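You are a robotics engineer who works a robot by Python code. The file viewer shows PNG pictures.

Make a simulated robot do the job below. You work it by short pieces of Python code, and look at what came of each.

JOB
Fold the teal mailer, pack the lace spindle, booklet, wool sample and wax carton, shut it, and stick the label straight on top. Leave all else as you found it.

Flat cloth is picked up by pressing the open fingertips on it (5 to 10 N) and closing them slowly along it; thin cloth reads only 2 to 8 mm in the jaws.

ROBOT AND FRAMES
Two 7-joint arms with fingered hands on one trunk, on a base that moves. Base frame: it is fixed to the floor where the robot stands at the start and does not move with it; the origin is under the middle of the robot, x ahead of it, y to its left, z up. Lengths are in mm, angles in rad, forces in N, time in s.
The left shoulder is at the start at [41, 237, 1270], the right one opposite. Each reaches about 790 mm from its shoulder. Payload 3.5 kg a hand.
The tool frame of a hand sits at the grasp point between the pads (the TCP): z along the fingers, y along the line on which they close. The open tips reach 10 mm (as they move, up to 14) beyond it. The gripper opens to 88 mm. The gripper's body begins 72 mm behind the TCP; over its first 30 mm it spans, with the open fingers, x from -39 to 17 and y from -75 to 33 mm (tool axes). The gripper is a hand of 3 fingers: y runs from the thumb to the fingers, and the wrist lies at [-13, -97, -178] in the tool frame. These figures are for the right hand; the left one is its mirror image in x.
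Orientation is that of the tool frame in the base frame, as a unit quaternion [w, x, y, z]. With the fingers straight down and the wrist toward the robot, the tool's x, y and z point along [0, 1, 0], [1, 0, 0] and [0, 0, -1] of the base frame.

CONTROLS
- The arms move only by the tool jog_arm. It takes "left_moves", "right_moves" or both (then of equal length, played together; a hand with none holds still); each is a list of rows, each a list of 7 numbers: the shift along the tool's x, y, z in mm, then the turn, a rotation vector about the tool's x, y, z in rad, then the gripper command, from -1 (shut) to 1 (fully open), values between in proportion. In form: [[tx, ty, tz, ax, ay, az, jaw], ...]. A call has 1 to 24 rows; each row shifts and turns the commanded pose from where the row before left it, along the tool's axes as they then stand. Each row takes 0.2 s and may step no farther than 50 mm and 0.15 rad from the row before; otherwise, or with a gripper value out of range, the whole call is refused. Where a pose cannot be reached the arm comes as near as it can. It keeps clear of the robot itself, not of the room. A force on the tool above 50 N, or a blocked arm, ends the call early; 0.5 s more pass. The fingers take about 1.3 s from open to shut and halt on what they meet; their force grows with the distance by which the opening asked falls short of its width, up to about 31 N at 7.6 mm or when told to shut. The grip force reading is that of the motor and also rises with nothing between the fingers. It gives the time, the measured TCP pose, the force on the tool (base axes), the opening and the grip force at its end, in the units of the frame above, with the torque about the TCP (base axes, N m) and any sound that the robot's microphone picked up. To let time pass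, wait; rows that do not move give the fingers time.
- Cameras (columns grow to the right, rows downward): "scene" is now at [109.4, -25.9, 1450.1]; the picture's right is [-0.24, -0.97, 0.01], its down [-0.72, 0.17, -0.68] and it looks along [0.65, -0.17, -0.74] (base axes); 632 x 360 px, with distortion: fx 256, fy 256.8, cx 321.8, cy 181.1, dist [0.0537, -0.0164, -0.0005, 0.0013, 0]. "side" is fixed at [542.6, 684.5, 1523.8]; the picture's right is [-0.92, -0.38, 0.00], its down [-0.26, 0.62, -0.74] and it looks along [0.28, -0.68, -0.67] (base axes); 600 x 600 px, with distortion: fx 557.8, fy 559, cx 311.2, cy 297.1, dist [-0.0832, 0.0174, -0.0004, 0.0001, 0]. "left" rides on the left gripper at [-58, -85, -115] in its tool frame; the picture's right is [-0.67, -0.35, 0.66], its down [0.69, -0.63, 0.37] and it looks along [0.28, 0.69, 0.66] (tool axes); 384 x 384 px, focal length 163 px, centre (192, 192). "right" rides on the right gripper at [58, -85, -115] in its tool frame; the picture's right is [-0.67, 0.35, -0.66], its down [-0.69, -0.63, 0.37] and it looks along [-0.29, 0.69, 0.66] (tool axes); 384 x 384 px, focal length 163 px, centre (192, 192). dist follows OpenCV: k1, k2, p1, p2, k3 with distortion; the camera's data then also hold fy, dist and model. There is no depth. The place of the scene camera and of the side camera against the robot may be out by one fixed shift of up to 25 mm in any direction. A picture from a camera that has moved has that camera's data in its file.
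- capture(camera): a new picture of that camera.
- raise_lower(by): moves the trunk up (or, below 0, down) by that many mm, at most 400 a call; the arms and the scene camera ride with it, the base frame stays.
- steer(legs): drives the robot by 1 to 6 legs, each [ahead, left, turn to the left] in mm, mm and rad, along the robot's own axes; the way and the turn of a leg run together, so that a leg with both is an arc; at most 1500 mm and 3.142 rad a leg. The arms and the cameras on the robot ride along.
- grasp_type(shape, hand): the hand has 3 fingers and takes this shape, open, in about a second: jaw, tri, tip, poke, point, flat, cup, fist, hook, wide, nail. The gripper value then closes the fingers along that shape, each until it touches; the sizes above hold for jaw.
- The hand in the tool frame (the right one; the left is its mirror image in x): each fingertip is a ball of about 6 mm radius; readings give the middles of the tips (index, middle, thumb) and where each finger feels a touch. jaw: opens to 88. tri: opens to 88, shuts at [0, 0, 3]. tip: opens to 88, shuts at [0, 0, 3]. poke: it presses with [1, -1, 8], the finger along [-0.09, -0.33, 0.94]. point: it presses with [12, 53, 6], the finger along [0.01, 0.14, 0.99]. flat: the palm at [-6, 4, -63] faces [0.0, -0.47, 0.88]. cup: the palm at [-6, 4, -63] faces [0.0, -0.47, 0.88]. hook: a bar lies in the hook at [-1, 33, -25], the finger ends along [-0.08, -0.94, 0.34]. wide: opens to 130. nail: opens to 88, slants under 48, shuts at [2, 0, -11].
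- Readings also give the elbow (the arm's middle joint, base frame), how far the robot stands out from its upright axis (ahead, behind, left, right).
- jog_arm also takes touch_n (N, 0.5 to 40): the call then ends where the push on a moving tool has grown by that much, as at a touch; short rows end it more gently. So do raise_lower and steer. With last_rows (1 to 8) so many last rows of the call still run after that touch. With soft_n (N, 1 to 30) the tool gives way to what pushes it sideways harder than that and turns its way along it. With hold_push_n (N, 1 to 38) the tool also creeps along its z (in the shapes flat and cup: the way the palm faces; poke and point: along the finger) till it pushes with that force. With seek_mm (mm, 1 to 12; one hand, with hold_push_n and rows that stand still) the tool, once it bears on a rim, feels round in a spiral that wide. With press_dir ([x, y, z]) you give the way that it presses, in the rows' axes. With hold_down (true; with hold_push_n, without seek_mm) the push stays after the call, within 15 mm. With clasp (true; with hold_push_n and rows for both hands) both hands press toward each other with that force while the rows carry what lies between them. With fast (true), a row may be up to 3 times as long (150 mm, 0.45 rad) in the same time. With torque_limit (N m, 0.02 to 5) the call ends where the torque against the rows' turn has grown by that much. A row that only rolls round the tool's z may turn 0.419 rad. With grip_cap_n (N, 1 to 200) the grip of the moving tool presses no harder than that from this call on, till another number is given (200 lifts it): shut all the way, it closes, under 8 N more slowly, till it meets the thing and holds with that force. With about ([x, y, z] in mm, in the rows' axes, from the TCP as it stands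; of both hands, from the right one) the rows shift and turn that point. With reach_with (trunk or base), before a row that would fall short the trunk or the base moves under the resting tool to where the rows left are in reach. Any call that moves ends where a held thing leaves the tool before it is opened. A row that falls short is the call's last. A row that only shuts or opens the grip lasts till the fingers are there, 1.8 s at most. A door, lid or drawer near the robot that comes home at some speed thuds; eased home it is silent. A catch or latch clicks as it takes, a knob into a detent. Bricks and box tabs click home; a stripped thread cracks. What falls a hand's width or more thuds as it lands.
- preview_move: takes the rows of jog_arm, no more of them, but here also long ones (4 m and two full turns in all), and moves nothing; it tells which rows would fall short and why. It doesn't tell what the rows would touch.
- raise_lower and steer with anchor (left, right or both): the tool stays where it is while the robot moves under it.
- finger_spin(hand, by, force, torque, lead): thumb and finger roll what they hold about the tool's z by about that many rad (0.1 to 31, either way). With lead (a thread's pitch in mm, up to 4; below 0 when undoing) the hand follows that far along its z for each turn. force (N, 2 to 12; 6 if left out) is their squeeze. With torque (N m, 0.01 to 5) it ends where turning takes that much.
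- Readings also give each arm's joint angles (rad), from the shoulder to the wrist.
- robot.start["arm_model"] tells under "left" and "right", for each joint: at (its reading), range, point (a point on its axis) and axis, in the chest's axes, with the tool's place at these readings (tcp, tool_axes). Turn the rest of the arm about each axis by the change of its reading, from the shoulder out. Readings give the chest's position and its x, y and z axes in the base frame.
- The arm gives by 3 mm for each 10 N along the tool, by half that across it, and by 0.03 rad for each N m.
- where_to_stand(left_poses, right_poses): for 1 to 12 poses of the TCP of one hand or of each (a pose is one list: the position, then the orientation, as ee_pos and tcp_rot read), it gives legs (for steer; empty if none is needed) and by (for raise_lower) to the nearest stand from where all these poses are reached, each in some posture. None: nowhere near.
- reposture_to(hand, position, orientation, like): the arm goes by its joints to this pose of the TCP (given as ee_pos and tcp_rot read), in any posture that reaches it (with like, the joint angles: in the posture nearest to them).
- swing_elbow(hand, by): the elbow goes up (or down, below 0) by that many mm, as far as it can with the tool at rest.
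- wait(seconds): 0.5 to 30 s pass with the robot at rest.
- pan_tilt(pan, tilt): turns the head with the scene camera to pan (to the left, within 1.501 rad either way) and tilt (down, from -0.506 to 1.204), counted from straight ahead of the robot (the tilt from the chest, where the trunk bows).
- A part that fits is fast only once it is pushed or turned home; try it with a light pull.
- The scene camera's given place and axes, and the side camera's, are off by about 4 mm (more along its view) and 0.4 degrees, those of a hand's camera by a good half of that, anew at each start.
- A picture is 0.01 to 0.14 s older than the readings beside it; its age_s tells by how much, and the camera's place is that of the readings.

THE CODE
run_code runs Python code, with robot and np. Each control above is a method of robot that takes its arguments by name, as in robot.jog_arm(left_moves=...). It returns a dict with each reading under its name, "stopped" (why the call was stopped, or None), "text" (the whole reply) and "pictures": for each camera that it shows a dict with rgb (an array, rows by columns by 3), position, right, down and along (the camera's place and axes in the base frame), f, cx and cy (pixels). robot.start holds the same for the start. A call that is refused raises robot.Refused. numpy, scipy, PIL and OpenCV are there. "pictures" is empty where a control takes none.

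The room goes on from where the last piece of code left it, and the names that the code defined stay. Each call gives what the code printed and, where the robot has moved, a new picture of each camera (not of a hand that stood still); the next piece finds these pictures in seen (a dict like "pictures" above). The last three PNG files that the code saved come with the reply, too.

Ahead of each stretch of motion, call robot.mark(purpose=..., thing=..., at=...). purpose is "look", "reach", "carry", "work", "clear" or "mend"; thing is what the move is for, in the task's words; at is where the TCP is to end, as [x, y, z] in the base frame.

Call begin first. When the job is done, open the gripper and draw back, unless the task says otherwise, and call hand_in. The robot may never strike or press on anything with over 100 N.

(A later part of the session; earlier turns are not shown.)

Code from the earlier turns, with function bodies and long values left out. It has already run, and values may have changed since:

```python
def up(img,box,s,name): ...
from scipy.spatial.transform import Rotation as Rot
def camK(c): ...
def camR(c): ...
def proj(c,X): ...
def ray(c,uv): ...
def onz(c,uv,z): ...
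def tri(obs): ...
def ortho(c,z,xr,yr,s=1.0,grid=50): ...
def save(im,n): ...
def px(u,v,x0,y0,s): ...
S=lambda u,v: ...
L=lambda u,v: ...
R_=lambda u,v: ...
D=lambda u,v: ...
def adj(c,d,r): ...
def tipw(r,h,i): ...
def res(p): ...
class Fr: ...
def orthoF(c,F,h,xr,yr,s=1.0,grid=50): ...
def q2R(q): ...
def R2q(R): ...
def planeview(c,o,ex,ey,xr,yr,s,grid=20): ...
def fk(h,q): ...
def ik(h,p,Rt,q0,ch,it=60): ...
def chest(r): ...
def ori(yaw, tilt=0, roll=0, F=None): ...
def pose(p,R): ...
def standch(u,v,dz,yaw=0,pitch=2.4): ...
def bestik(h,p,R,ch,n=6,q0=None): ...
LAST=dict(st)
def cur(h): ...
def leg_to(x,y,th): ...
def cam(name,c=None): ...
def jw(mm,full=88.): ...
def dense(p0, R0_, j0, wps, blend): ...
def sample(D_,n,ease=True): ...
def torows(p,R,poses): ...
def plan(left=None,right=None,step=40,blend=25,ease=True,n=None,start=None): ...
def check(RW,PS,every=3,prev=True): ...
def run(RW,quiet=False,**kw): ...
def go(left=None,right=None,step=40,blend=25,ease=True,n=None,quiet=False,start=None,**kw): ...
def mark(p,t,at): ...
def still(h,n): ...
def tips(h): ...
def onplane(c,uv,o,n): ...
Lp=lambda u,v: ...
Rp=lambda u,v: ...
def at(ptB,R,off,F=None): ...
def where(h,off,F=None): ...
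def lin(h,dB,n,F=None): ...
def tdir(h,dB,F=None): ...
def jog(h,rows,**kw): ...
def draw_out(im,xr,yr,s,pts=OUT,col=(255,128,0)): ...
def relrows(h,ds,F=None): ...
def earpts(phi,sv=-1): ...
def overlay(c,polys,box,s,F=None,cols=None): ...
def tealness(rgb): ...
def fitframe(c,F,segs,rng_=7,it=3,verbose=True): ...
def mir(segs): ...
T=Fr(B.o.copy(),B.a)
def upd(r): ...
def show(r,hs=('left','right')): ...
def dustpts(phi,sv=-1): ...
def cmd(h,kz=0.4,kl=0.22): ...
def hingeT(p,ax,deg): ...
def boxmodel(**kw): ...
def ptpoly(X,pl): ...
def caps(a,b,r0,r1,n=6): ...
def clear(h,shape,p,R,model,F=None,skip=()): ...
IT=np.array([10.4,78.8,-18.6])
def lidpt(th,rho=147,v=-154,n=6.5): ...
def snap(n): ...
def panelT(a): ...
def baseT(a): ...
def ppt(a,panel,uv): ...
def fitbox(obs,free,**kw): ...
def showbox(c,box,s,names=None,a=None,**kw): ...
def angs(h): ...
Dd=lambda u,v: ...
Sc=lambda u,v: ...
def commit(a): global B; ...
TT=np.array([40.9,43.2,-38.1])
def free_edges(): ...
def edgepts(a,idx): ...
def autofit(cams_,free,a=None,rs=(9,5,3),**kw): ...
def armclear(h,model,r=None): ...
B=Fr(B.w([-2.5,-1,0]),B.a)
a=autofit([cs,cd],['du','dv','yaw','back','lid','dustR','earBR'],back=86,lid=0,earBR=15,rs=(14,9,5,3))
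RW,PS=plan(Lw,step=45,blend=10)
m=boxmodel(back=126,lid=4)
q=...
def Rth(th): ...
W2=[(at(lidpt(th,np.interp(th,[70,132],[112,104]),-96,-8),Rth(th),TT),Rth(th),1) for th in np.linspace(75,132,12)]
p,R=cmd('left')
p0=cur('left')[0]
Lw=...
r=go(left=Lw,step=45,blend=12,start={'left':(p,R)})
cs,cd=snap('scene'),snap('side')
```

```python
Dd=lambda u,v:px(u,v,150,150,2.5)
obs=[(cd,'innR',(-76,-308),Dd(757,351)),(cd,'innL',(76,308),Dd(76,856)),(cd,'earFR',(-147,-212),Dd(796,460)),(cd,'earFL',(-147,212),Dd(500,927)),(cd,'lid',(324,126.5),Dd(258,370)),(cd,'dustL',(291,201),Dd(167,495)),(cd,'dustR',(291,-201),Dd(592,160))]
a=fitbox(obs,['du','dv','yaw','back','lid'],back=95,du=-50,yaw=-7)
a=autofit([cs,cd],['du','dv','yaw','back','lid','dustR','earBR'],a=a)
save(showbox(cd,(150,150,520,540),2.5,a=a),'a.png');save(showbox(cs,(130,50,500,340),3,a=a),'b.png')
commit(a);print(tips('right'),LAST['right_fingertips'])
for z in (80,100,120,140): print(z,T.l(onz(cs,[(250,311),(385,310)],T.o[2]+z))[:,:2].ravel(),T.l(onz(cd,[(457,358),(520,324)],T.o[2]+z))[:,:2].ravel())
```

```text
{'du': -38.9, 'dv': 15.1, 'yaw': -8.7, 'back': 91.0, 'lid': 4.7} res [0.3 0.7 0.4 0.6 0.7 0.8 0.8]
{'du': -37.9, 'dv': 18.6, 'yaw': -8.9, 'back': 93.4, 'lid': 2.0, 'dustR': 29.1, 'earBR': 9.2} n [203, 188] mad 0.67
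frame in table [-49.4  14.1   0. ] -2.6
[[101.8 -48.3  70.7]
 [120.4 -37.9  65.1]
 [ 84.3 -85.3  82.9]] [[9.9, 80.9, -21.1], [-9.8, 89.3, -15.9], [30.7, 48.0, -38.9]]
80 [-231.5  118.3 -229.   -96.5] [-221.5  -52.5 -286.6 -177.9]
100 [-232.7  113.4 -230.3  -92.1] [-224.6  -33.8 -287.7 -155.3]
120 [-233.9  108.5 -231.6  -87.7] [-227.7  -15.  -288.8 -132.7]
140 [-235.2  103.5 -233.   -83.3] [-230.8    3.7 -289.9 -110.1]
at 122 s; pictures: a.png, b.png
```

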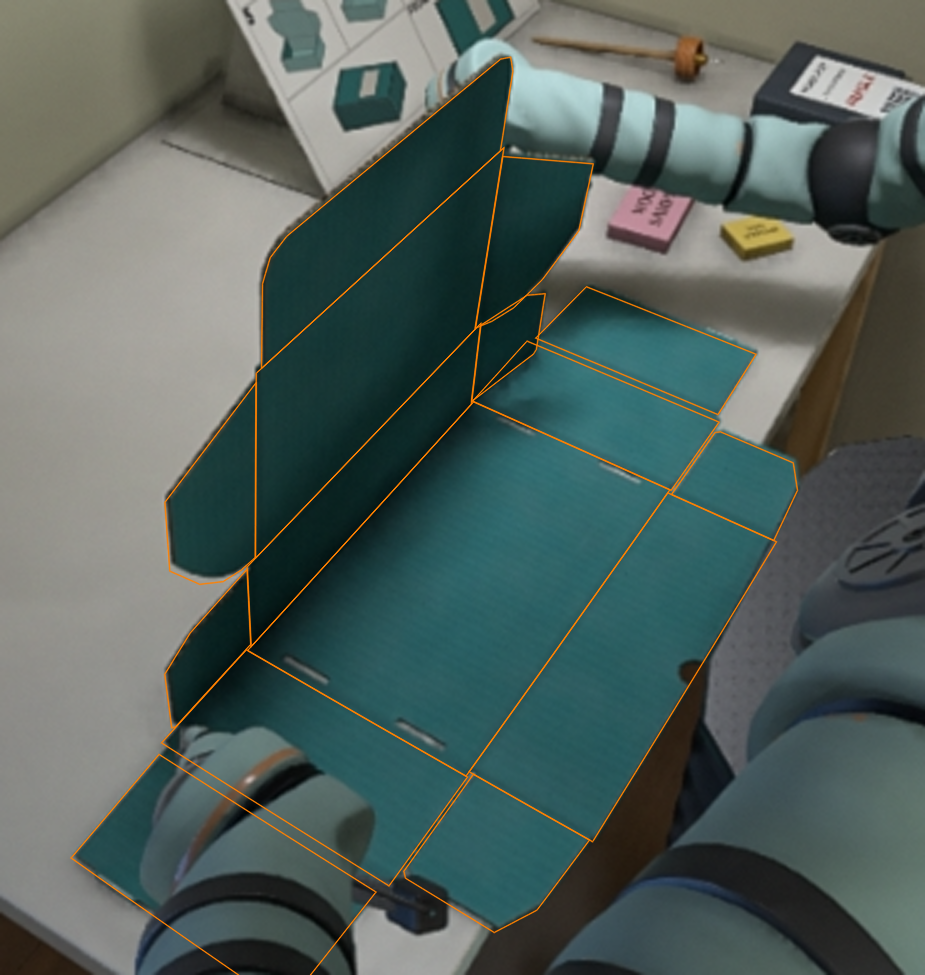

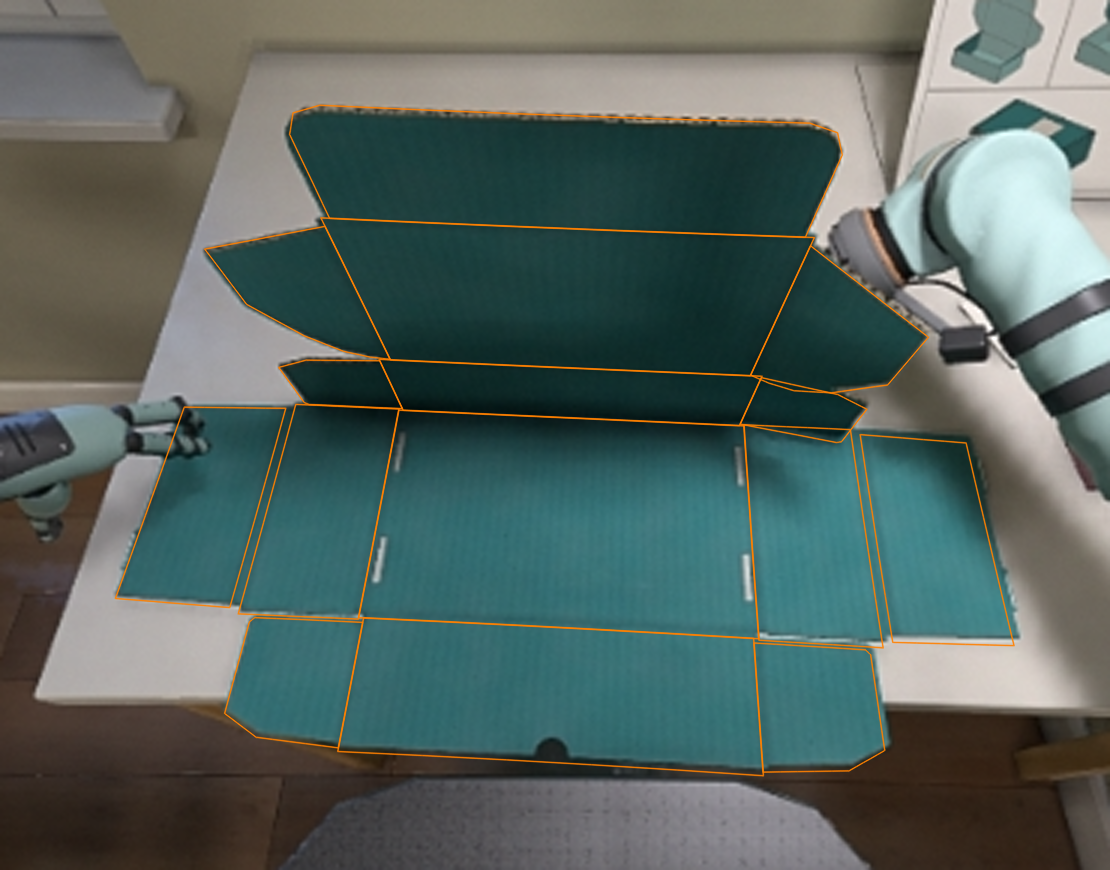

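```python
cs,cd=snap('scene'),snap('side')
def bright(im,g=0.6): return (255*(im/255.)**g).astype(np.uint8)
up(bright(cd['rgb']),(380,290,540,520),5,'a.png');up(bright(cs['rgb']),(190,255,450,345),5,'b.png')
a=autofit([cs,cd],['du','dv','yaw','pitch','roll','back','lid','front','sideR','sideL'])
r=upd(robot.wait(seconds=1));show(r,['right'])
```

```text
{'du': -12.6, 'dv': 5.6, 'yaw': -2.8, 'pitch': 1.0, 'roll': -0.0, 'back': 79.8, 'lid': 2.3, 'front': 23.5, 'sideR': 0.5, 'sideL': 0.5} n [238, 179] mad 0.49
t 124.5 stopped None
  ( left F [-0.3  0.3 -0.2] hold None elb h 409 )
  right B [ 110.2 -121.6   30.2] F [0.9 0.6 0.6] w 0.2 gf 0.1 elb [-114.  -372.9  142.4] q [  37.   29.  -19.   84.  116. -101.  -28.]
     right_mean force [0.2, 0.05, -0.29]
at 125 s; pictures: scene, side, a.png, b.png
```

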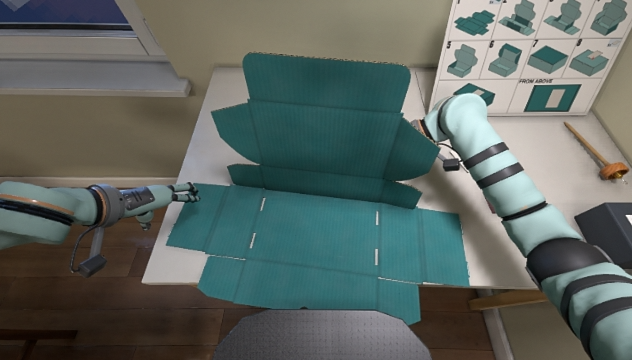

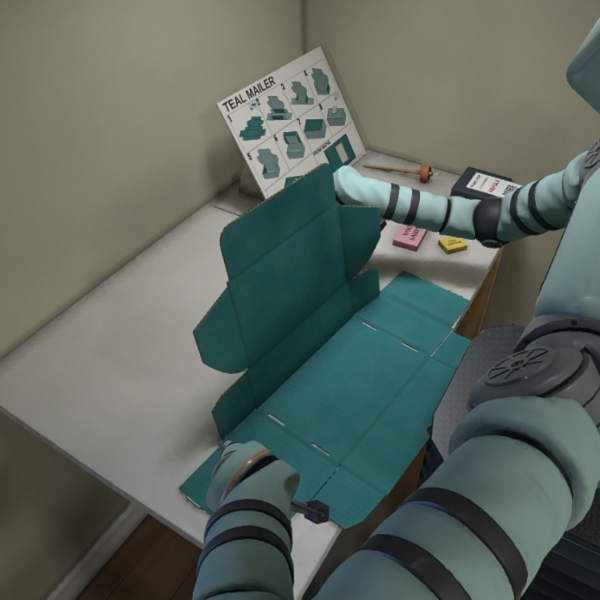

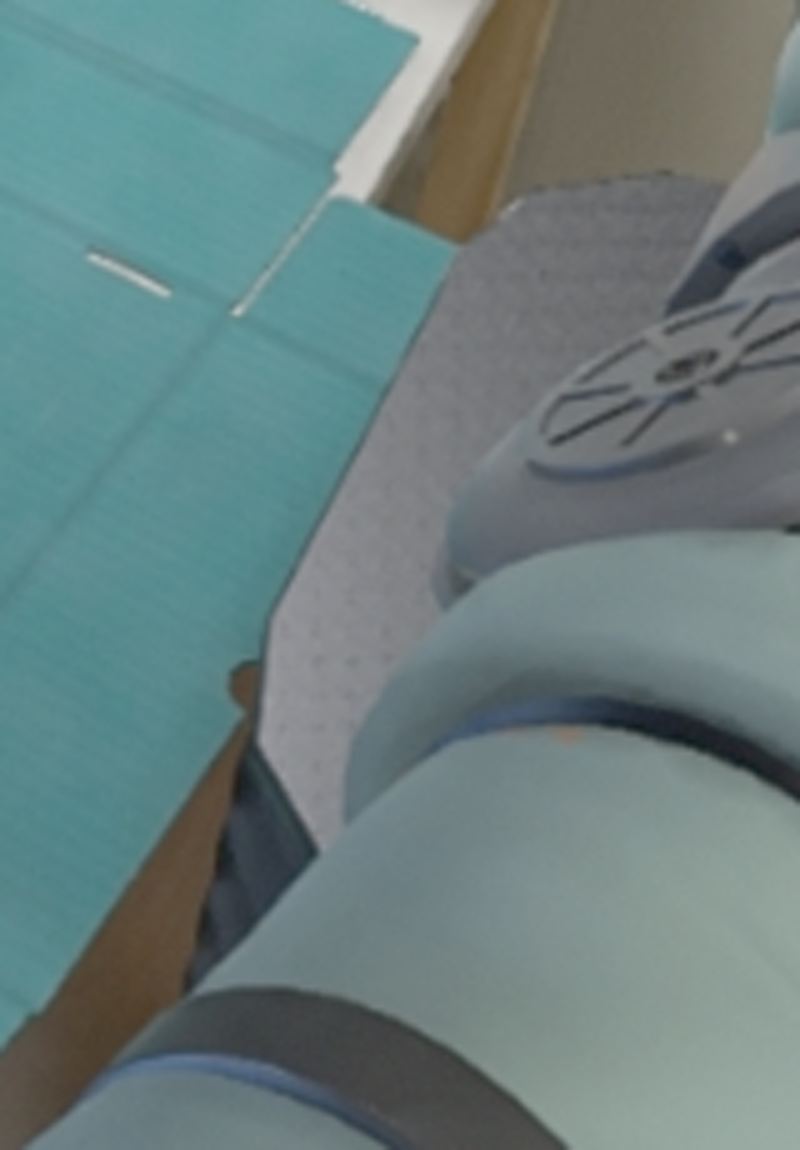

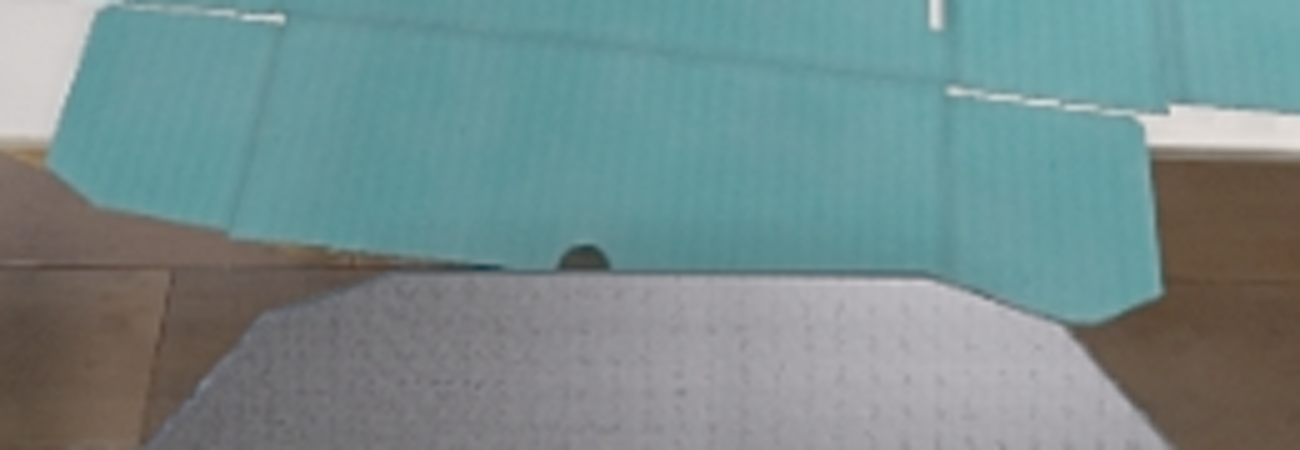

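```python
cs,cd=snap('scene'),snap('side')
a=autofit([cs,cd],['du','dv','yaw','back','lid','dustR','earBR'],du=-14,dv=6,yaw=-3,back=78,rs=(9,5,3,3))
save(showbox(cd,(150,150,520,540),2.5,a=a),'a.png');save(showbox(cs,(130,30,500,340),3,a=a),'b.png')
commit(a);print(tips('right'),LAST['right_fingertips'])
```

```text
{'du': -16.7, 'dv': 7.7, 'yaw': -4.4, 'back': 79.3, 'lid': 1.7, 'dustR': 29.5, 'earBR': 9.7} n [216, 159] mad 0.62
frame in table [-66.2  16.3   0. ] -7.0
[[122.1 -40.3  70.3]
 [139.9 -28.6  64.6]
 [102.8 -80.2  84.5]] [[9.9, 80.9, -21.1], [-9.8, 89.3, -15.9], [35.7, 47.3, -40.3]]
at 125 s; pictures: a.png, b.png
```

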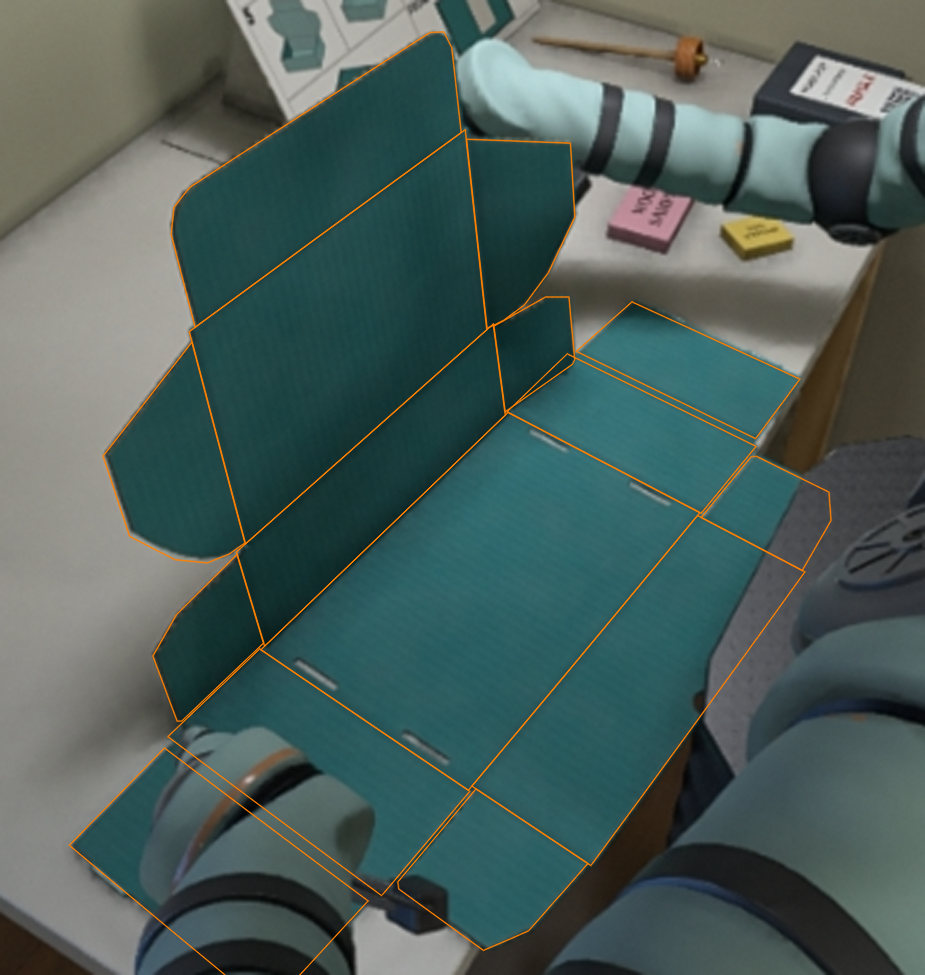

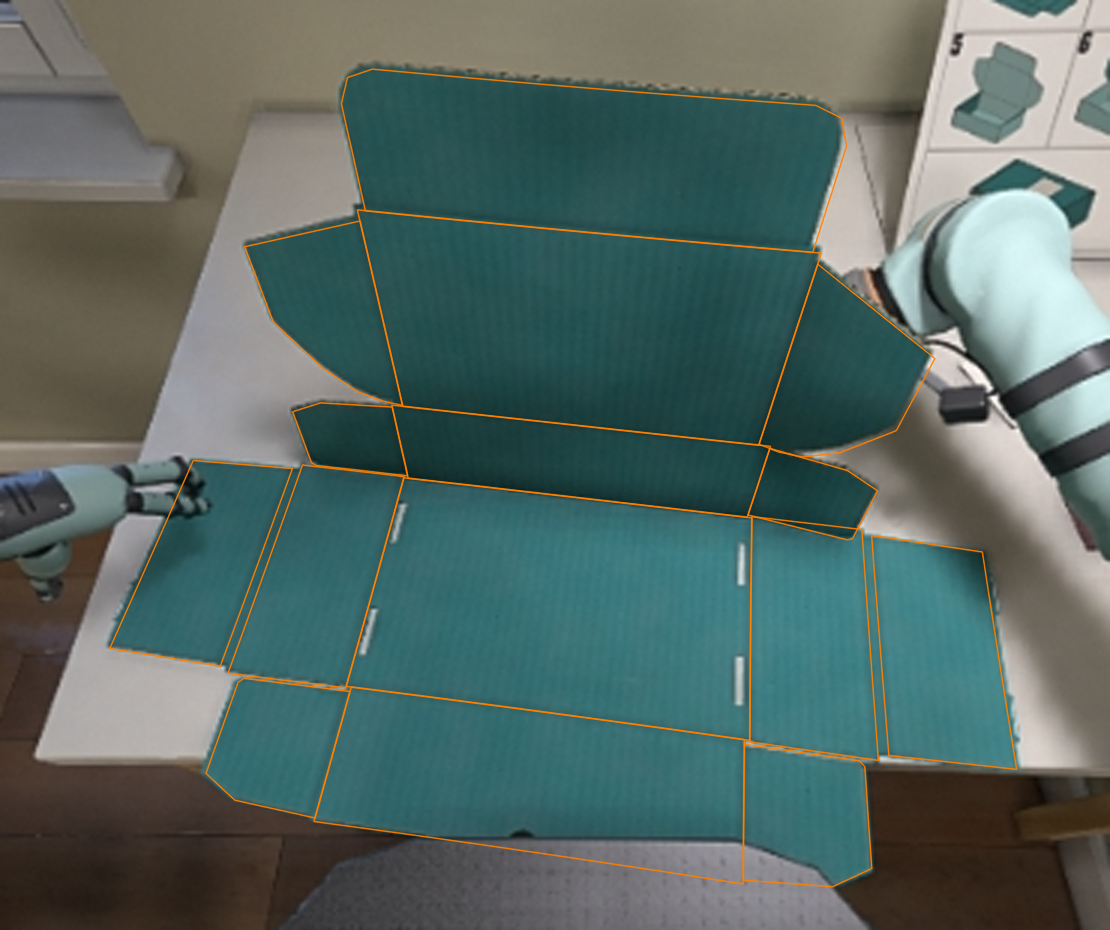

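```python
p,R=cur('right')
Rw=[(p+B.d([14,-20,4]),R,1),(p+B.d([16,-185,22]),ori(84,13,0),1)]
RW,PS=plan(right=Rw,step=42,blend=8)
q=np.array(LAST['right_joint angles']);m=boxmodel()
for pp_,RR,_ in PS['right']:
    q,ep,er,pts=ik('right',pp_,RR,q,chest(LAST));print(clear('right','flat',pp_,RR,m),T.l(pts[3]),T.l(pts[5]))
```

```text
{'palm': '41 lid', 'wrist': '66 dustR', 'cam': '53 dustR', 'index': '29 back', 'middle': '47 back', 'thumb': '3 lid'} [-173.8 -356.4  149.8] [  97.  -265.8  181.3]
{'palm': '54 dustR', 'wrist': '83 dustR', 'cam': '83 dustR', 'index': '34 lid', 'middle': '53 back', 'thumb': '10 back'} [-191.4 -381.3  151.3] [  83.8 -306.9  187.4]
{'palm': '67 earBR', 'wrist': '102 dustR', 'cam': '117 dustR', 'index': '37 back', 'middle': '56 back', 'thumb': '20 earBR'} [-212.3 -404.4  153.5] [  66.7 -348.   193.1]
{'palm': '85 earBR', 'wrist': '111 table', 'cam': '126 table', 'index': '48 earBR', 'middle': '66 earBR', 'thumb': '35 earBR'} [-232.7 -423.9  157.3] [  49.5 -388.4  198.3]
{'palm': '102 earBR', 'wrist': '114 table', 'cam': '128 table', 'index': '58 earBR', 'middle': '75 earBR', 'thumb': '51 earBR'} [-247.1 -436.3  160.8] [  36.6 -418.2  202. ]
{'palm': '110 table', 'wrist': '116 table', 'cam': '128 table', 'index': '64 earBR', 'middle': '80 earBR', 'thumb': '61 earBR'} [-253.7 -441.6  162.7] [  30.5 -431.8  203.9]
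at 125 s; pictures: none, as the robot has not moved
```

```python
Rw=[(p+B.d([14,-20,4]),R,1),(p+B.d([10,-205,25]),ori(82,13,0),1)]
mark('clear','teal mailer: right hand out from behind the lid',Rw[-1][0])
r=go(right=Rw,step=42,blend=8);print(tips('right'))
g=B.w([-445,0,0]);lg=leg_to(g[0],g[1],B.a);print(lg)
mark('reach','teal mailer: front wall',B.w([-175,-165,-50]))
r=upd(robot.steer(legs=[lg]));show(r);print(r['robot x, y, heading'],B.l(r['chest position']),B.a)
cs,cd=snap('scene'),snap('side')
a=autofit([cs,cd],['du','dv','yaw','back','lid','dustR','earBR'],back=75,rs=(9,5,3,3));commit(a)
```

```text
t 127.2 stopped None
  ( left F [ 0.  -0.5 -0.3] hold None elb h 409 )
  right B [ 145.3 -319.6   55.3] F [ 0.5 -0.3 -0.4] w 0.2 gf 0.0 elb [-143.7 -493.2  170.4] q [  20.   48.    1.   89.  126. -100.  -37.]
[[ 145.9 -245.2   94.6]
 [ 166.7 -238.7   91.5]
 [ 116.2 -278.8  104.2]]
[-97.50752291153469, 64.97793013223625, -0.12174164406110075]
t 129.1 stopped None
  left B [-85.9 307.   60.3] F [0.6 1.1 0.4] w 87.1 gf 0.0 elb [-323.7  532.4  408.3] q [ 54. 100. -82. 136.  42. -28.  38.]
  right B [  10.9 -313.4   55.2] F [0.4 0.9 0.1] w 0.2 gf 0.0 elb [-296.2 -454.6  166.6] q [  20.   48.    1.   89.  126. -100.  -37.]
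[295.0, 226.2, -0.256] [-436.7    2.8  360.2] -0.26874164406110074
{'du': -0.9, 'dv': 0.5, 'yaw': -0.3, 'back': 59.8, 'lid': 2.4, 'dustR': 30.8, 'earBR': 11.2} n [223, 179] mad 0.37
frame in table [-67.1  16.6   0. ] -7.3
at 129 s; pictures: scene, right, left, side
```

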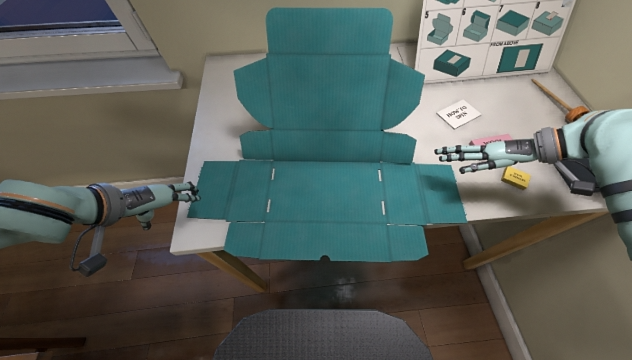

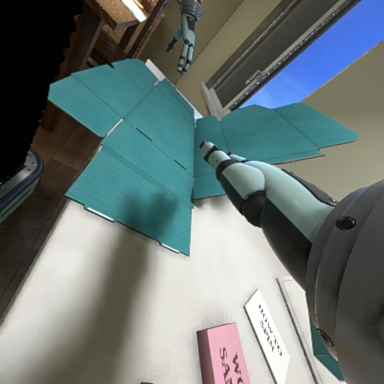

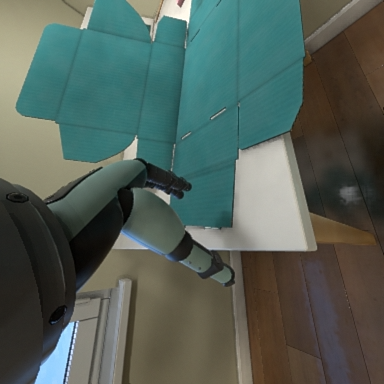

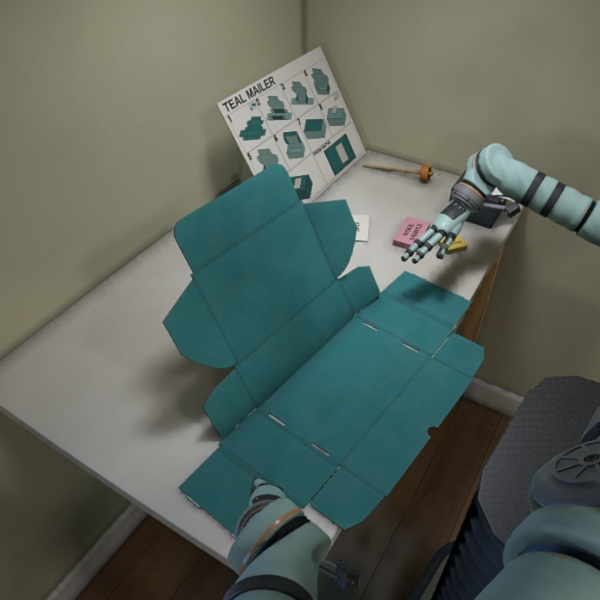

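```python
ch2=(B.w([-417,3,288]),B.R@Rot.from_euler('zy',[0.7,12.3],degrees=True).as_matrix())
def rollth(th): return np.interp(th,[58,90,110,130,168],[10,50,52,36,16])
def Rh(th): return ori(np.interp(th,[58,90,168],[80,82,86]),np.interp(th,[58,90,168],[18,10,12]),rollth(th))
def ipath(th):
    R=Rh(th);p=at(lidpt(th,64,-80,-8),R,IT)
    a_=np.radians(th);nin=np.array([-np.sin(a_),0,np.cos(a_)])
    tn=(B.l(p+R@TT)-[82,0,-0.7])@nin
    if tn>-8: p=p-B.d(nin)*(tn+8)
    return p,R
q=np.array(LAST['right_joint angles'])
for th in(55,60,75,90,110,130,150,168):
    p,R=ipath(th);q,ep,er,pts=ik('right',p,R,q,ch2)
    print(th,'err %.0f'%ep,np.round(q*57.3),B.l(pts[3]),B.l(pts[5]),'thumb',B.l(p+R@TT),'idx',B.l(p+R@IT))
    print('    ',clear('right','flat',p,R,boxmodel(back=max(th,60),lid=min(2,(136-th)*1.2),earBR=11 if th<100 else 4)))
RL=ori(-90,5,50)
q=bestik('left',B.w([-42,-30,12]),RL,ch2,q0=np.radians([56,37,-79,137,18,-82,27]),n=2);print(q[0],np.round(q[1]*57.3),B.l(q[2][3]),B.l(q[2][5]))
```

```text
55 err 0 [ 56.  31. -14.  56. 121. -99. -36.] [-129.2 -332.1  116.3] [ 156.3 -299.9  118.1] thumb [ 119.7 -114.3   39.1] idx [154.9 -80.   26.4]
     {'palm': '27 earBR', 'wrist': '25 earBR', 'cam': '34 earBR', 'index': '22 table', 'middle': '16 table', 'thumb': '4 back'}
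60 err 0 [  57.   31.  -15.   55.  123. -101.  -33.] [-126.  -332.7  121. ] [ 159.4 -299.8  123.9] thumb [ 118.5 -114.4   46.5] idx [153.  -80.   32.2]
     {'palm': '26 earBR', 'wrist': '27 earBR', 'cam': '37 earBR', 'index': '21 earBR', 'middle': '21 table', 'thumb': '-1 back'}
75 err 0 [  64.   32.  -21.   45.  138. -117.  -14.] [-103.7 -322.6  150.3] [ 182.2 -298.2  135.3] thumb [ 110.7 -115.5   75.6] idx [137.2 -80.   50.8]
     {'palm': '39 earBR', 'wrist': '49 earBR', 'cam': '58 dustR', 'index': '31 back', 'middle': '34 table', 'thumb': '0 back'}
90 err 0 [  67.   32.  -27.   40.  158. -134.    7.] [ -96.9 -317.6  159.8] [ 187.5 -294.3  126.8] thumb [  90.  -116.7   95. ] idx [104.9 -80.   63.3]
     {'palm': '38 earBR', 'wrist': '55 earBR', 'cam': '73 dustR', 'index': '15 back', 'middle': '26 back', 'thumb': '1 lid'}
110 err 0 [  58.   36.  -27.   57.  159. -129.   12.] [-125.4 -349.4  133.3] [ 156.2 -294.   121.2] thumb [  55.8 -117.2   94.6] idx [ 69.2 -80.   62.8]
     {'palm': '27 earBR', 'wrist': '37 earBR', 'cam': '77 earBR', 'index': '2 back', 'middle': '5 back', 'thumb': '1 lid'}
130 err 0 [  49.   38.  -19.   75.  144. -120.    3.] [-157.9 -371.2  107.5] [ 116.3 -291.3  139.2] thumb [  25.6 -116.7   81.4] idx [ 47.  -80.   53.5]
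     {'palm': '27 earBR', 'wrist': '38 earBR', 'cam': '80 earBR', 'index': '0 back', 'middle': '2 back', 'thumb': '2 lid'}
150 err 0 [  43.   36.  -15.   84.  134. -115.   -4.] [-183.3 -376.1   85.5] [  85.6 -289.5  137.5] thumb [   4.9 -116.7   62.2] idx [ 30.6 -80.   38.2]
     {'palm': '28 earBR', 'wrist': '40 earBR', 'cam': '82 earBR', 'index': '0 back', 'middle': '-1 back', 'thumb': '3 lid'}
168 err 0 [  38.   34.  -11.   90.  125. -113.  -12.] [-205.6 -372.2   64.9] [  61.7 -288.3  128.7] thumb [  -7.7 -117.    40.1] idx [ 21.1 -80.   20.4]
     {'palm': '27 earBR', 'wrist': '39 earBR', 'cam': '76 table', 'index': '0 back', 'middle': '-5 back', 'thumb': '1 lid'}
0.12569372845687815 [ 62.  39. -78. 130.  19. -68.  24.] [-134.5  367.9  135.2] [-163.2   82.   130.3]
at 129 s; pictures: none, as the robot has not moved
```

```python
def rollth(th): return np.interp(th,[58,90,112,130,150,168],[10,42,44,33,18,6])
def ipath(th):
    R=Rh(th);p=at(lidpt(th,np.interp(th,[110,168],[64,61]),-80,-8),R,IT)
    a_=np.radians(th);nin=np.array([-np.sin(a_),0,np.cos(a_)])
    tn=(B.l(p+R@TT)-[82,0,-0.7])@nin
    if tn>-8: p=p-B.d(nin)*(tn+8)
    return p,R
mark('reach','teal mailer: behind the back wall',ipath(55)[0])
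r=upd(robot.raise_lower(by=-70,anchor='both'));show(r);print(B.l(r['chest position']))
Lw=[(B.w([-55,150,55]),ori(-72,3,30),1),(B.w([-42,-30,26]),RL,1),(B.w([-42,-30,17]),RL,1)]
R5=Rh(55)
Rw=[(at([120,-250,62],R5,IT),R5,1),(at([158,-225,30],R5,IT),R5,1),(ipath(54)[0],R5,1)]
RW,PS=plan(Lw,Rw,step=42,blend=15);check(RW,PS,2)
m=boxmodel()
for pp_,RR,_ in PS['right']: print(clear('right','flat',pp_,RR,m))
```

```text
t 130.5 stopped None
  >> left hand out of reach, approached as far as the arm can: row 1
  left B [-86.4 306.1  60.7] F [-0.2  0.6 -0.1] w 87.1 gf 0.0 elb [-340.9  528.6  399.1] q [ 62. 110. -81. 143.  54. -28.  31.]
  right B [  13.  -313.9   55.4] F [ 1.   1.2 -0.6] w 0.2 gf 0.1 elb [-289.6 -476.9  142.4] q [  20.   54.    4.   97.  131. -100.  -31.]
[-419.4    0.5  315.6]
left 1 tcp [-76.2 255.3  58.8] err 2 q [  4.  54.  -0. 142.  79. -86.   7.] elb [-374.1  485.2  128.6] wr [-164.9  316.   229.3]
left 2 tcp [-69.4 221.4  57.6] err 6 q [   8.   34.   -0.  142.   78. -103.   -1.] elb [-361.4  410.4   58.3] wr [-159.   288.6  222. ]
left 3 tcp [-62.6 187.6  56.4] err 6 q [   9.   16.    0.  142.   75. -116.  -10.] elb [-356.3  321.4   18.3] wr [-156.8  259.5  215.7]
left 5 tcp [-52.6 116.3  49.6] err 0 q [   6.   -6.   -7.  141.   60. -115.  -35.] elb [-377.6  206.9    9. ] wr [-161.9  199.8  198.8]
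left 7 tcp [-47.1  40.6  37.4] err 0 q [  3.  -7. -21. 135.  44. -95. -51.] elb [-397.4  192.7   11.4] wr [-164.6  138.4  170.9]
left 9 tcp [-42.5 -23.7  25.1] err 0 q [  3.  -7. -30. 126.  36. -79. -61.] elb [-395.7  191.3   11.6] wr [-163.4   87.1  144.7]
left 10 tcp [-42. -30.  17.] err 0 q [  3.  -6. -31. 125.  35. -76. -63.] elb [-397.   194.2   11.1] wr [-163.3   82.2  135.2]
right 1 tcp [  57.6 -316.1   38.7] err 0 q [  32.   51.   -3.   78.  135. -106.  -35.] elb [-234.  -452.4  147. ] wr [  51.  -458.9  182.7]
right 3 tcp [ 115.2 -315.1   14.7] err 0 q [  51.   44.  -10.   45.  138. -116.  -43.] elb [-153.8 -402.6  173.4] wr [ 125.4 -466.2  149.7]
right 5 tcp [ 148.6 -279.   -13.7] err 0 q [  64.   36.  -13.   19.  130. -113.  -57.] elb [-103.4 -345.7  201.8] wr [ 159.1 -430.2  121.2]
right 7 tcp [ 147.4 -215.4  -15.8] err 0 q [  56.   33.  -14.   41.  126. -104.  -47.] elb [-125.4 -345.4  161.9] wr [ 157.9 -366.6  119.1]
right 9 tcp [ 146.3 -159.8  -17.6] err 0 q [ 55.  29. -16.  48. 122. -97. -44.] elb [-128.3 -329.1  147.5] wr [ 156.9 -311.   117.2]
right 10 tcp [ 146.1 -148.7  -18. ] err 0 q [ 55.  29. -17.  49. 121. -96. -43.] elb [-128.2 -325.1  145.4] wr [ 156.6 -299.9  116.9]
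left hand would fall short: row 4 (row 4: joint 4 at its end (1 is at the shoulder); short by 33.0 mm and 0.122 rad; another posture of the arm reaches the last pose; with reach_with the robot looks for a place from which the rows are in reach)
left fingertips at the last pose, as now bent (base frame): [[656.0, 45.0, 818.0], [664.0, 41.0, 828.0], [690.0, 138.0, 818.0]]
right fingertips at the last pose, as now bent (base frame): [[851.0, -11.0, 830.0], [871.0, -10.0, 825.0], [814.0, -35.0, 841.0]]
{'palm': '108 table', 'wrist': '111 table', 'cam': '125 table', 'index': '68 earBR', 'middle': '50 earBR', 'thumb': '94 table'}
{'palm': '96 table', 'wrist': '98 table', 'cam': '115 table', 'index': '44 earBR', 'middle': '29 earBR', 'thumb': '86 table'}
{'palm': '84 table', 'wrist': '83 table', 'cam': '103 table', 'index': '31 earBR', 'middle': '29 earBR', 'thumb': '76 earBR'}
{'palm': '69 table', 'wrist': '68 table', 'cam': '90 table', 'index': '35 earBR', 'middle': '46 earBR', 'thumb': '64 earBR'}
{'palm': '51 table', 'wrist': '50 table', 'cam': '72 table', 'index': '35 table', 'middle': '30 table', 'thumb': '48 table'}
{'palm': '41 table', 'wrist': '39 table', 'cam': '61 table', 'index': '25 table', 'middle': '19 table', 'thumb': '37 earBR'}
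{'palm': '40 table', 'wrist': '38 table', 'cam': '60 table', 'index': '24 table', 'middle': '18 table', 'thumb': '21 earBR'}
{'palm': '39 table', 'wrist': '37 table', 'cam': '59 table', 'index': '23 table', 'middle': '17 table', 'thumb': '14 earBR'}
{'palm': '36 earBR', 'wrist': '36 table', 'cam': '58 table', 'index': '22 table', 'middle': '16 table', 'thumb': '8 earBR'}
{'palm': '30 earBR', 'wrist': '31 earBR', 'cam': '44 earBR', 'index': '21 table', 'middle': '15 table', 'thumb': '6 earBR'}
{'palm': '28 earBR', 'wrist': '25 earBR', 'cam': '33 earBR', 'index': '21 table', 'middle': '15 table', 'thumb': '4 back'}
at 130 s; pictures: scene, side
```

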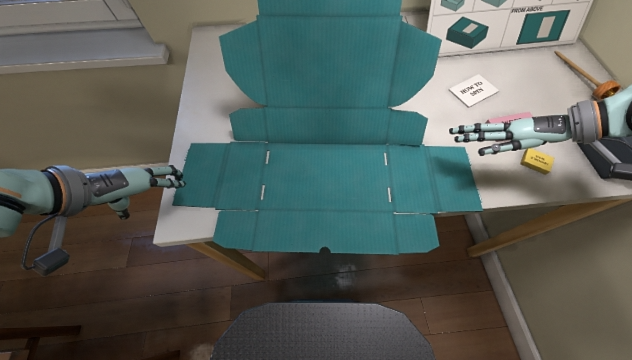

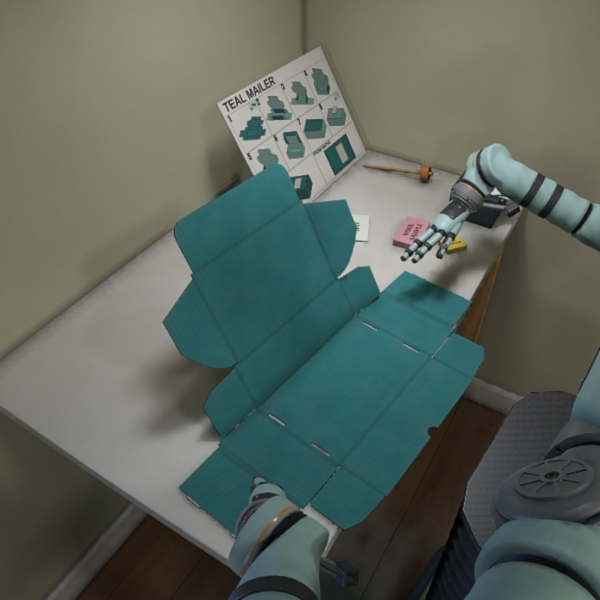

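```python
Lw=[(B.w([-15,255,66]),ori(-60,2,14),1),(B.w([0,130,60]),ori(-72,3,24),1),(B.w([-30,0,36]),ori(-86,5,42),1),(B.w([-42,-30,17]),RL,1)]
Rw=[(at([112,-240,58],R5,IT),R5,1),(at([152,-190,33],R5,IT),R5,1),(ipath(54)[0],R5,1)]
RW,PS=plan(Lw,Rw,step=42,blend=20);check(RW,PS,2)
def minclear(h,shape,PS_,m,skip=()):
    best={}
    for pp_,RR,_ in PS_:
        for k,v in clear(h,shape,pp_,RR,m,skip=skip).items():
            if k not in best or float(v.split()[0])<float(best[k].split()[0]): best[k]=v
    return best
print(minclear('right','flat',PS['right'],m),minclear('left','jaw',PS['left'],m))
```

```text
left 1 tcp [-35.6 269.7  64.5] err 0 q [ 67.  98. -80. 135.  68. -30.  16.] elb [-287.7  527.8  367.4] wr [-114.9  337.8  238.4]
left 3 tcp [ -8.1 197.3  63.2] err 0 q [ 70.  84. -77. 132.  60. -38.  21.] elb [-227.   508.3  329.8] wr [-91.1 275.1 231.4]
left 5 tcp [ -3.6 114.9  57.2] err 0 q [ 70.  68. -76. 132.  49. -50.  29.] elb [-171.3  469.   283.2] wr [-95.5 199.8 217. ]
left 7 tcp [-22.   34.8  42.4] err 0 q [ 66.  53. -77. 132.  33. -60.  31.] elb [-140.2  417.5  222.3] wr [-128.5  132.9  184.7]
left 9 tcp [-38.6 -21.5  22.4] err 0 q [ 61.  41. -81. 128.  17. -64.  28.] elb [-135.8  373.5  173.4] wr [-157.2   88.3  145.2]
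left 10 tcp [-42. -30.  17.] err 0 q [ 60.  39. -82. 127.  14. -64.  27.] elb [-138.   366.8  164.1] wr [-163.1   82.   135.2]
right 1 tcp [  52.5 -311.6   37.5] err 0 q [  31.   51.   -3.   81.  134. -105.  -34.] elb [-239.4 -453.2  143.8] wr [  45.4 -454.1  181.8]
right 3 tcp [ 103.1 -304.3   14.1] err 0 q [  46.   45.   -9.   54.  137. -113.  -40.] elb [-171.4 -411.2  159.7] wr [ 112.4 -454.9  149.6]
right 5 tcp [ 137.1 -264.3   -6.7] err 0 q [  55.   37.  -12.   40.  130. -110.  -47.] elb [-132.8 -367.6  168.7] wr [ 147.6 -415.5  128.2]
right 7 tcp [ 144.3 -209.3  -13.7] err 0 q [  55.   33.  -14.   44.  126. -103.  -46.] elb [-130.  -346.9  156.3] wr [ 154.9 -360.5  121.2]
right 9 tcp [ 145.8 -158.8  -17.3] err 0 q [ 55.  29. -16.  48. 121. -97. -43.] elb [-129.  -328.1  146. ] wr [ 156.3 -310.   117.6]
right 10 tcp [ 146.1 -148.7  -18. ] err 0 q [ 55.  28. -16.  49. 120. -96. -43.] elb [-128.4 -323.9  144.5] wr [ 156.6 -299.9  116.9]
every row is in reach
left fingertips at the last pose, as now bent (base frame): [[655.0, 45.0, 818.0], [664.0, 41.0, 829.0], [690.0, 138.0, 818.0]]
right fingertips at the last pose, as now bent (base frame): [[851.0, -11.0, 830.0], [871.0, -11.0, 825.0], [814.0, -35.0, 841.0]]
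{'palm': '28 earBR', 'wrist': '25 earBR', 'cam': '33 earBR', 'index': '20 earBR', 'middle': '15 table', 'thumb': '4 back'} {'palm': '52 table', 'wrist': '61 table', 'cam': '21 table', 'index': '10 table', 'middle': '20 table', 'thumb': '9 table'}
at 130 s; pictures: scene, side
```

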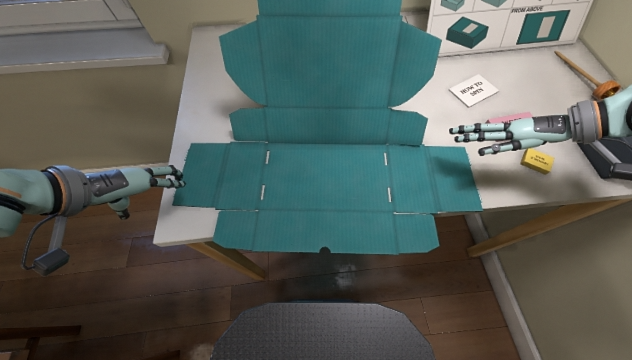

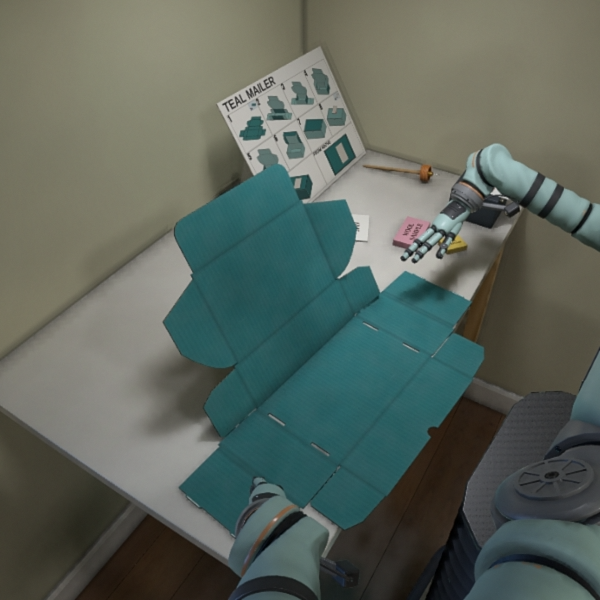

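```python
mark('reach','teal mailer: hold the base, fingers behind the back wall',ipath(54)[0])
r=run(RW);print(tips('right'),tips('left'))
mark('work','teal mailer: hold the base down',B.w([-42,-30,10]))
r=jog('left',still('left',6),hold_push_n=16,hold_down=True,press_dir=tdir('left',[0,0,-1]));print(tips('left'),r['left_torque'])
```

```text
t 133.8 stopped None
  left B [-43.5 -31.   16.8] F [-0.7  0.2  0.5] w 87.1 gf 0.0 elb [-140.8  368.4  159.1] q [ 59.  39. -81. 128.  14. -65.  26.]
  right B [ 145.9 -148.5  -19.4] F [ 0.5 -0.3  0.8] w 0.2 gf 0.0 elb [-132.5 -328.6  138.4] q [ 54.  29. -16.  52. 120. -96. -41.]
[[ 155.9  -78.6   26.4]
 [ 176.2  -72.4   20.7]
 [ 126.5 -112.2   37.2]] [[-48.  -79.1  13.7]
 [-38.1 -81.4  23.5]
 [-39.9  19.8  13.6]]
t 135.5 stopped None
  left B [-44.7 -29.6   4.6] F [-2.   2.4 17.1] w 83.2 gf 0.1 elb [-147.   365.8  149.2] q [ 58.  39. -82. 127.  12. -64.  26.]
     left_mean force [-1.22, 0.87, 8.59]
     left_touch [[-5.1, 53.4, 5.2], None, [2.4, -56.1, 4.3]]
  ( right F [ 0.5 -0.5 -0.8] hold None elb h 139 )
[[-46.8 -78.7   4.9]
 [-39.2 -80.   11.1]
 [-39.4  21.2   6.6]] [0.14, -0.07, 0.04]
at 136 s; pictures: scene, right, left, side
```

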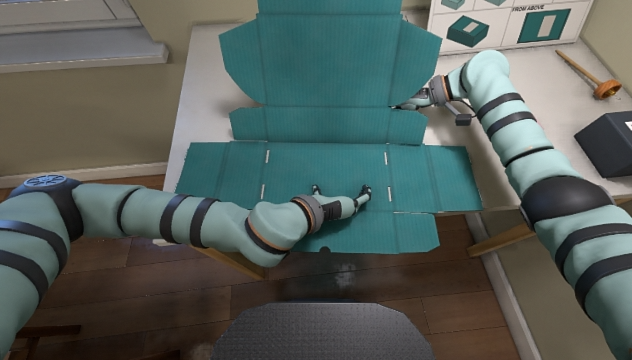

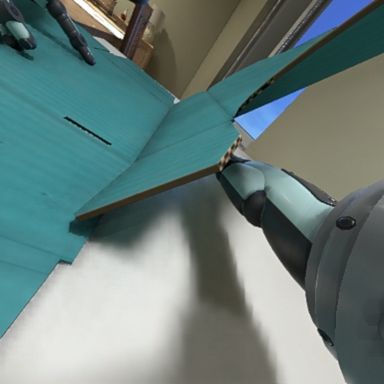

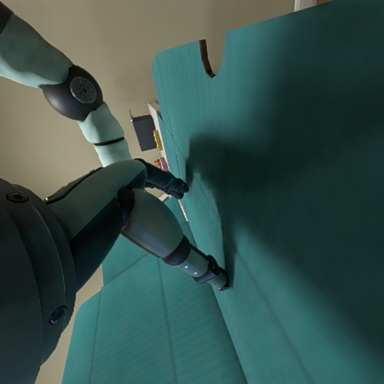

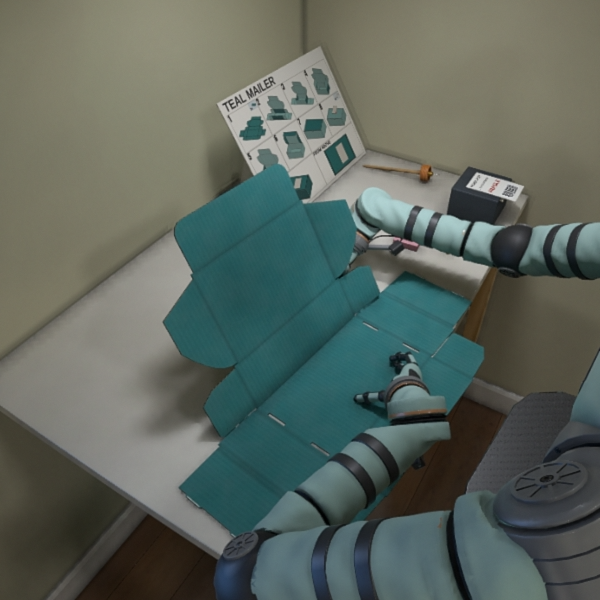

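```python
mark('work','teal mailer: overbend the back wall',ipath(168)[0])
r=go(right=[ipath(th)+(1,) for th in np.arange(60,149,4)],step=20,blend=0)
r=upd(robot.wait(seconds=0.5));show(r);print(tips('right'),r['right_fingertips'])
cs,cd=snap('scene'),snap('side')
save(showbox(cd,(150,180,520,540),3,back=146,lid=-10,earBR=4),'a.png')
```

```text
t 140.0 stopped None
  ( left F [ 1.1  0.8 15.9] hold 16 elb h 154 )
  right B [  29.4 -153.9    6.7] F [ 3.2 -2.2  4.7] w 0.2 gf 0.1 elb [-194.5 -373.3  105.1] q [  39.   35.  -15.   84.  127. -110.  -12.]
     right_touch [None, None, [40.6, 49.9, -34.8]]
t 140.6 stopped None
  left B [-43.7 -30.    8.9] F [ 0.7 -0.1 16.3] w 85.0 gf 0.0 elb [-146.6  369.   153.5] q [ 58.  39. -81. 127.  13. -64.  25.]
     left_mean force [0.01, 0.0, 15.96]
     left_touch [[-9.1, 47.6, 8.9], None, [-4.6, -56.4, 4.5]]
  right B [  29.2 -153.7    7. ] F [ 2.5 -1.7  5.2] w 0.2 gf 0.0 elb [-194.5 -373.3  105.1] q [  39.   35.  -15.   84.  127. -110.  -12.]
     right_mean force [2.55, -1.63, 5.67]
     right_touch [None, None, [40.4, 49.1, -34.2]]
[[  39.6  -79.7   45.7]
 [  57.6  -71.9   35.8]
 [  18.4 -113.7   64.4]] [[9.9, 80.9, -21.1], [-9.8, 89.3, -15.9], [33.4, 48.3, -39.6]]
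at 141 s; pictures: scene, right, left, side, a.png
```

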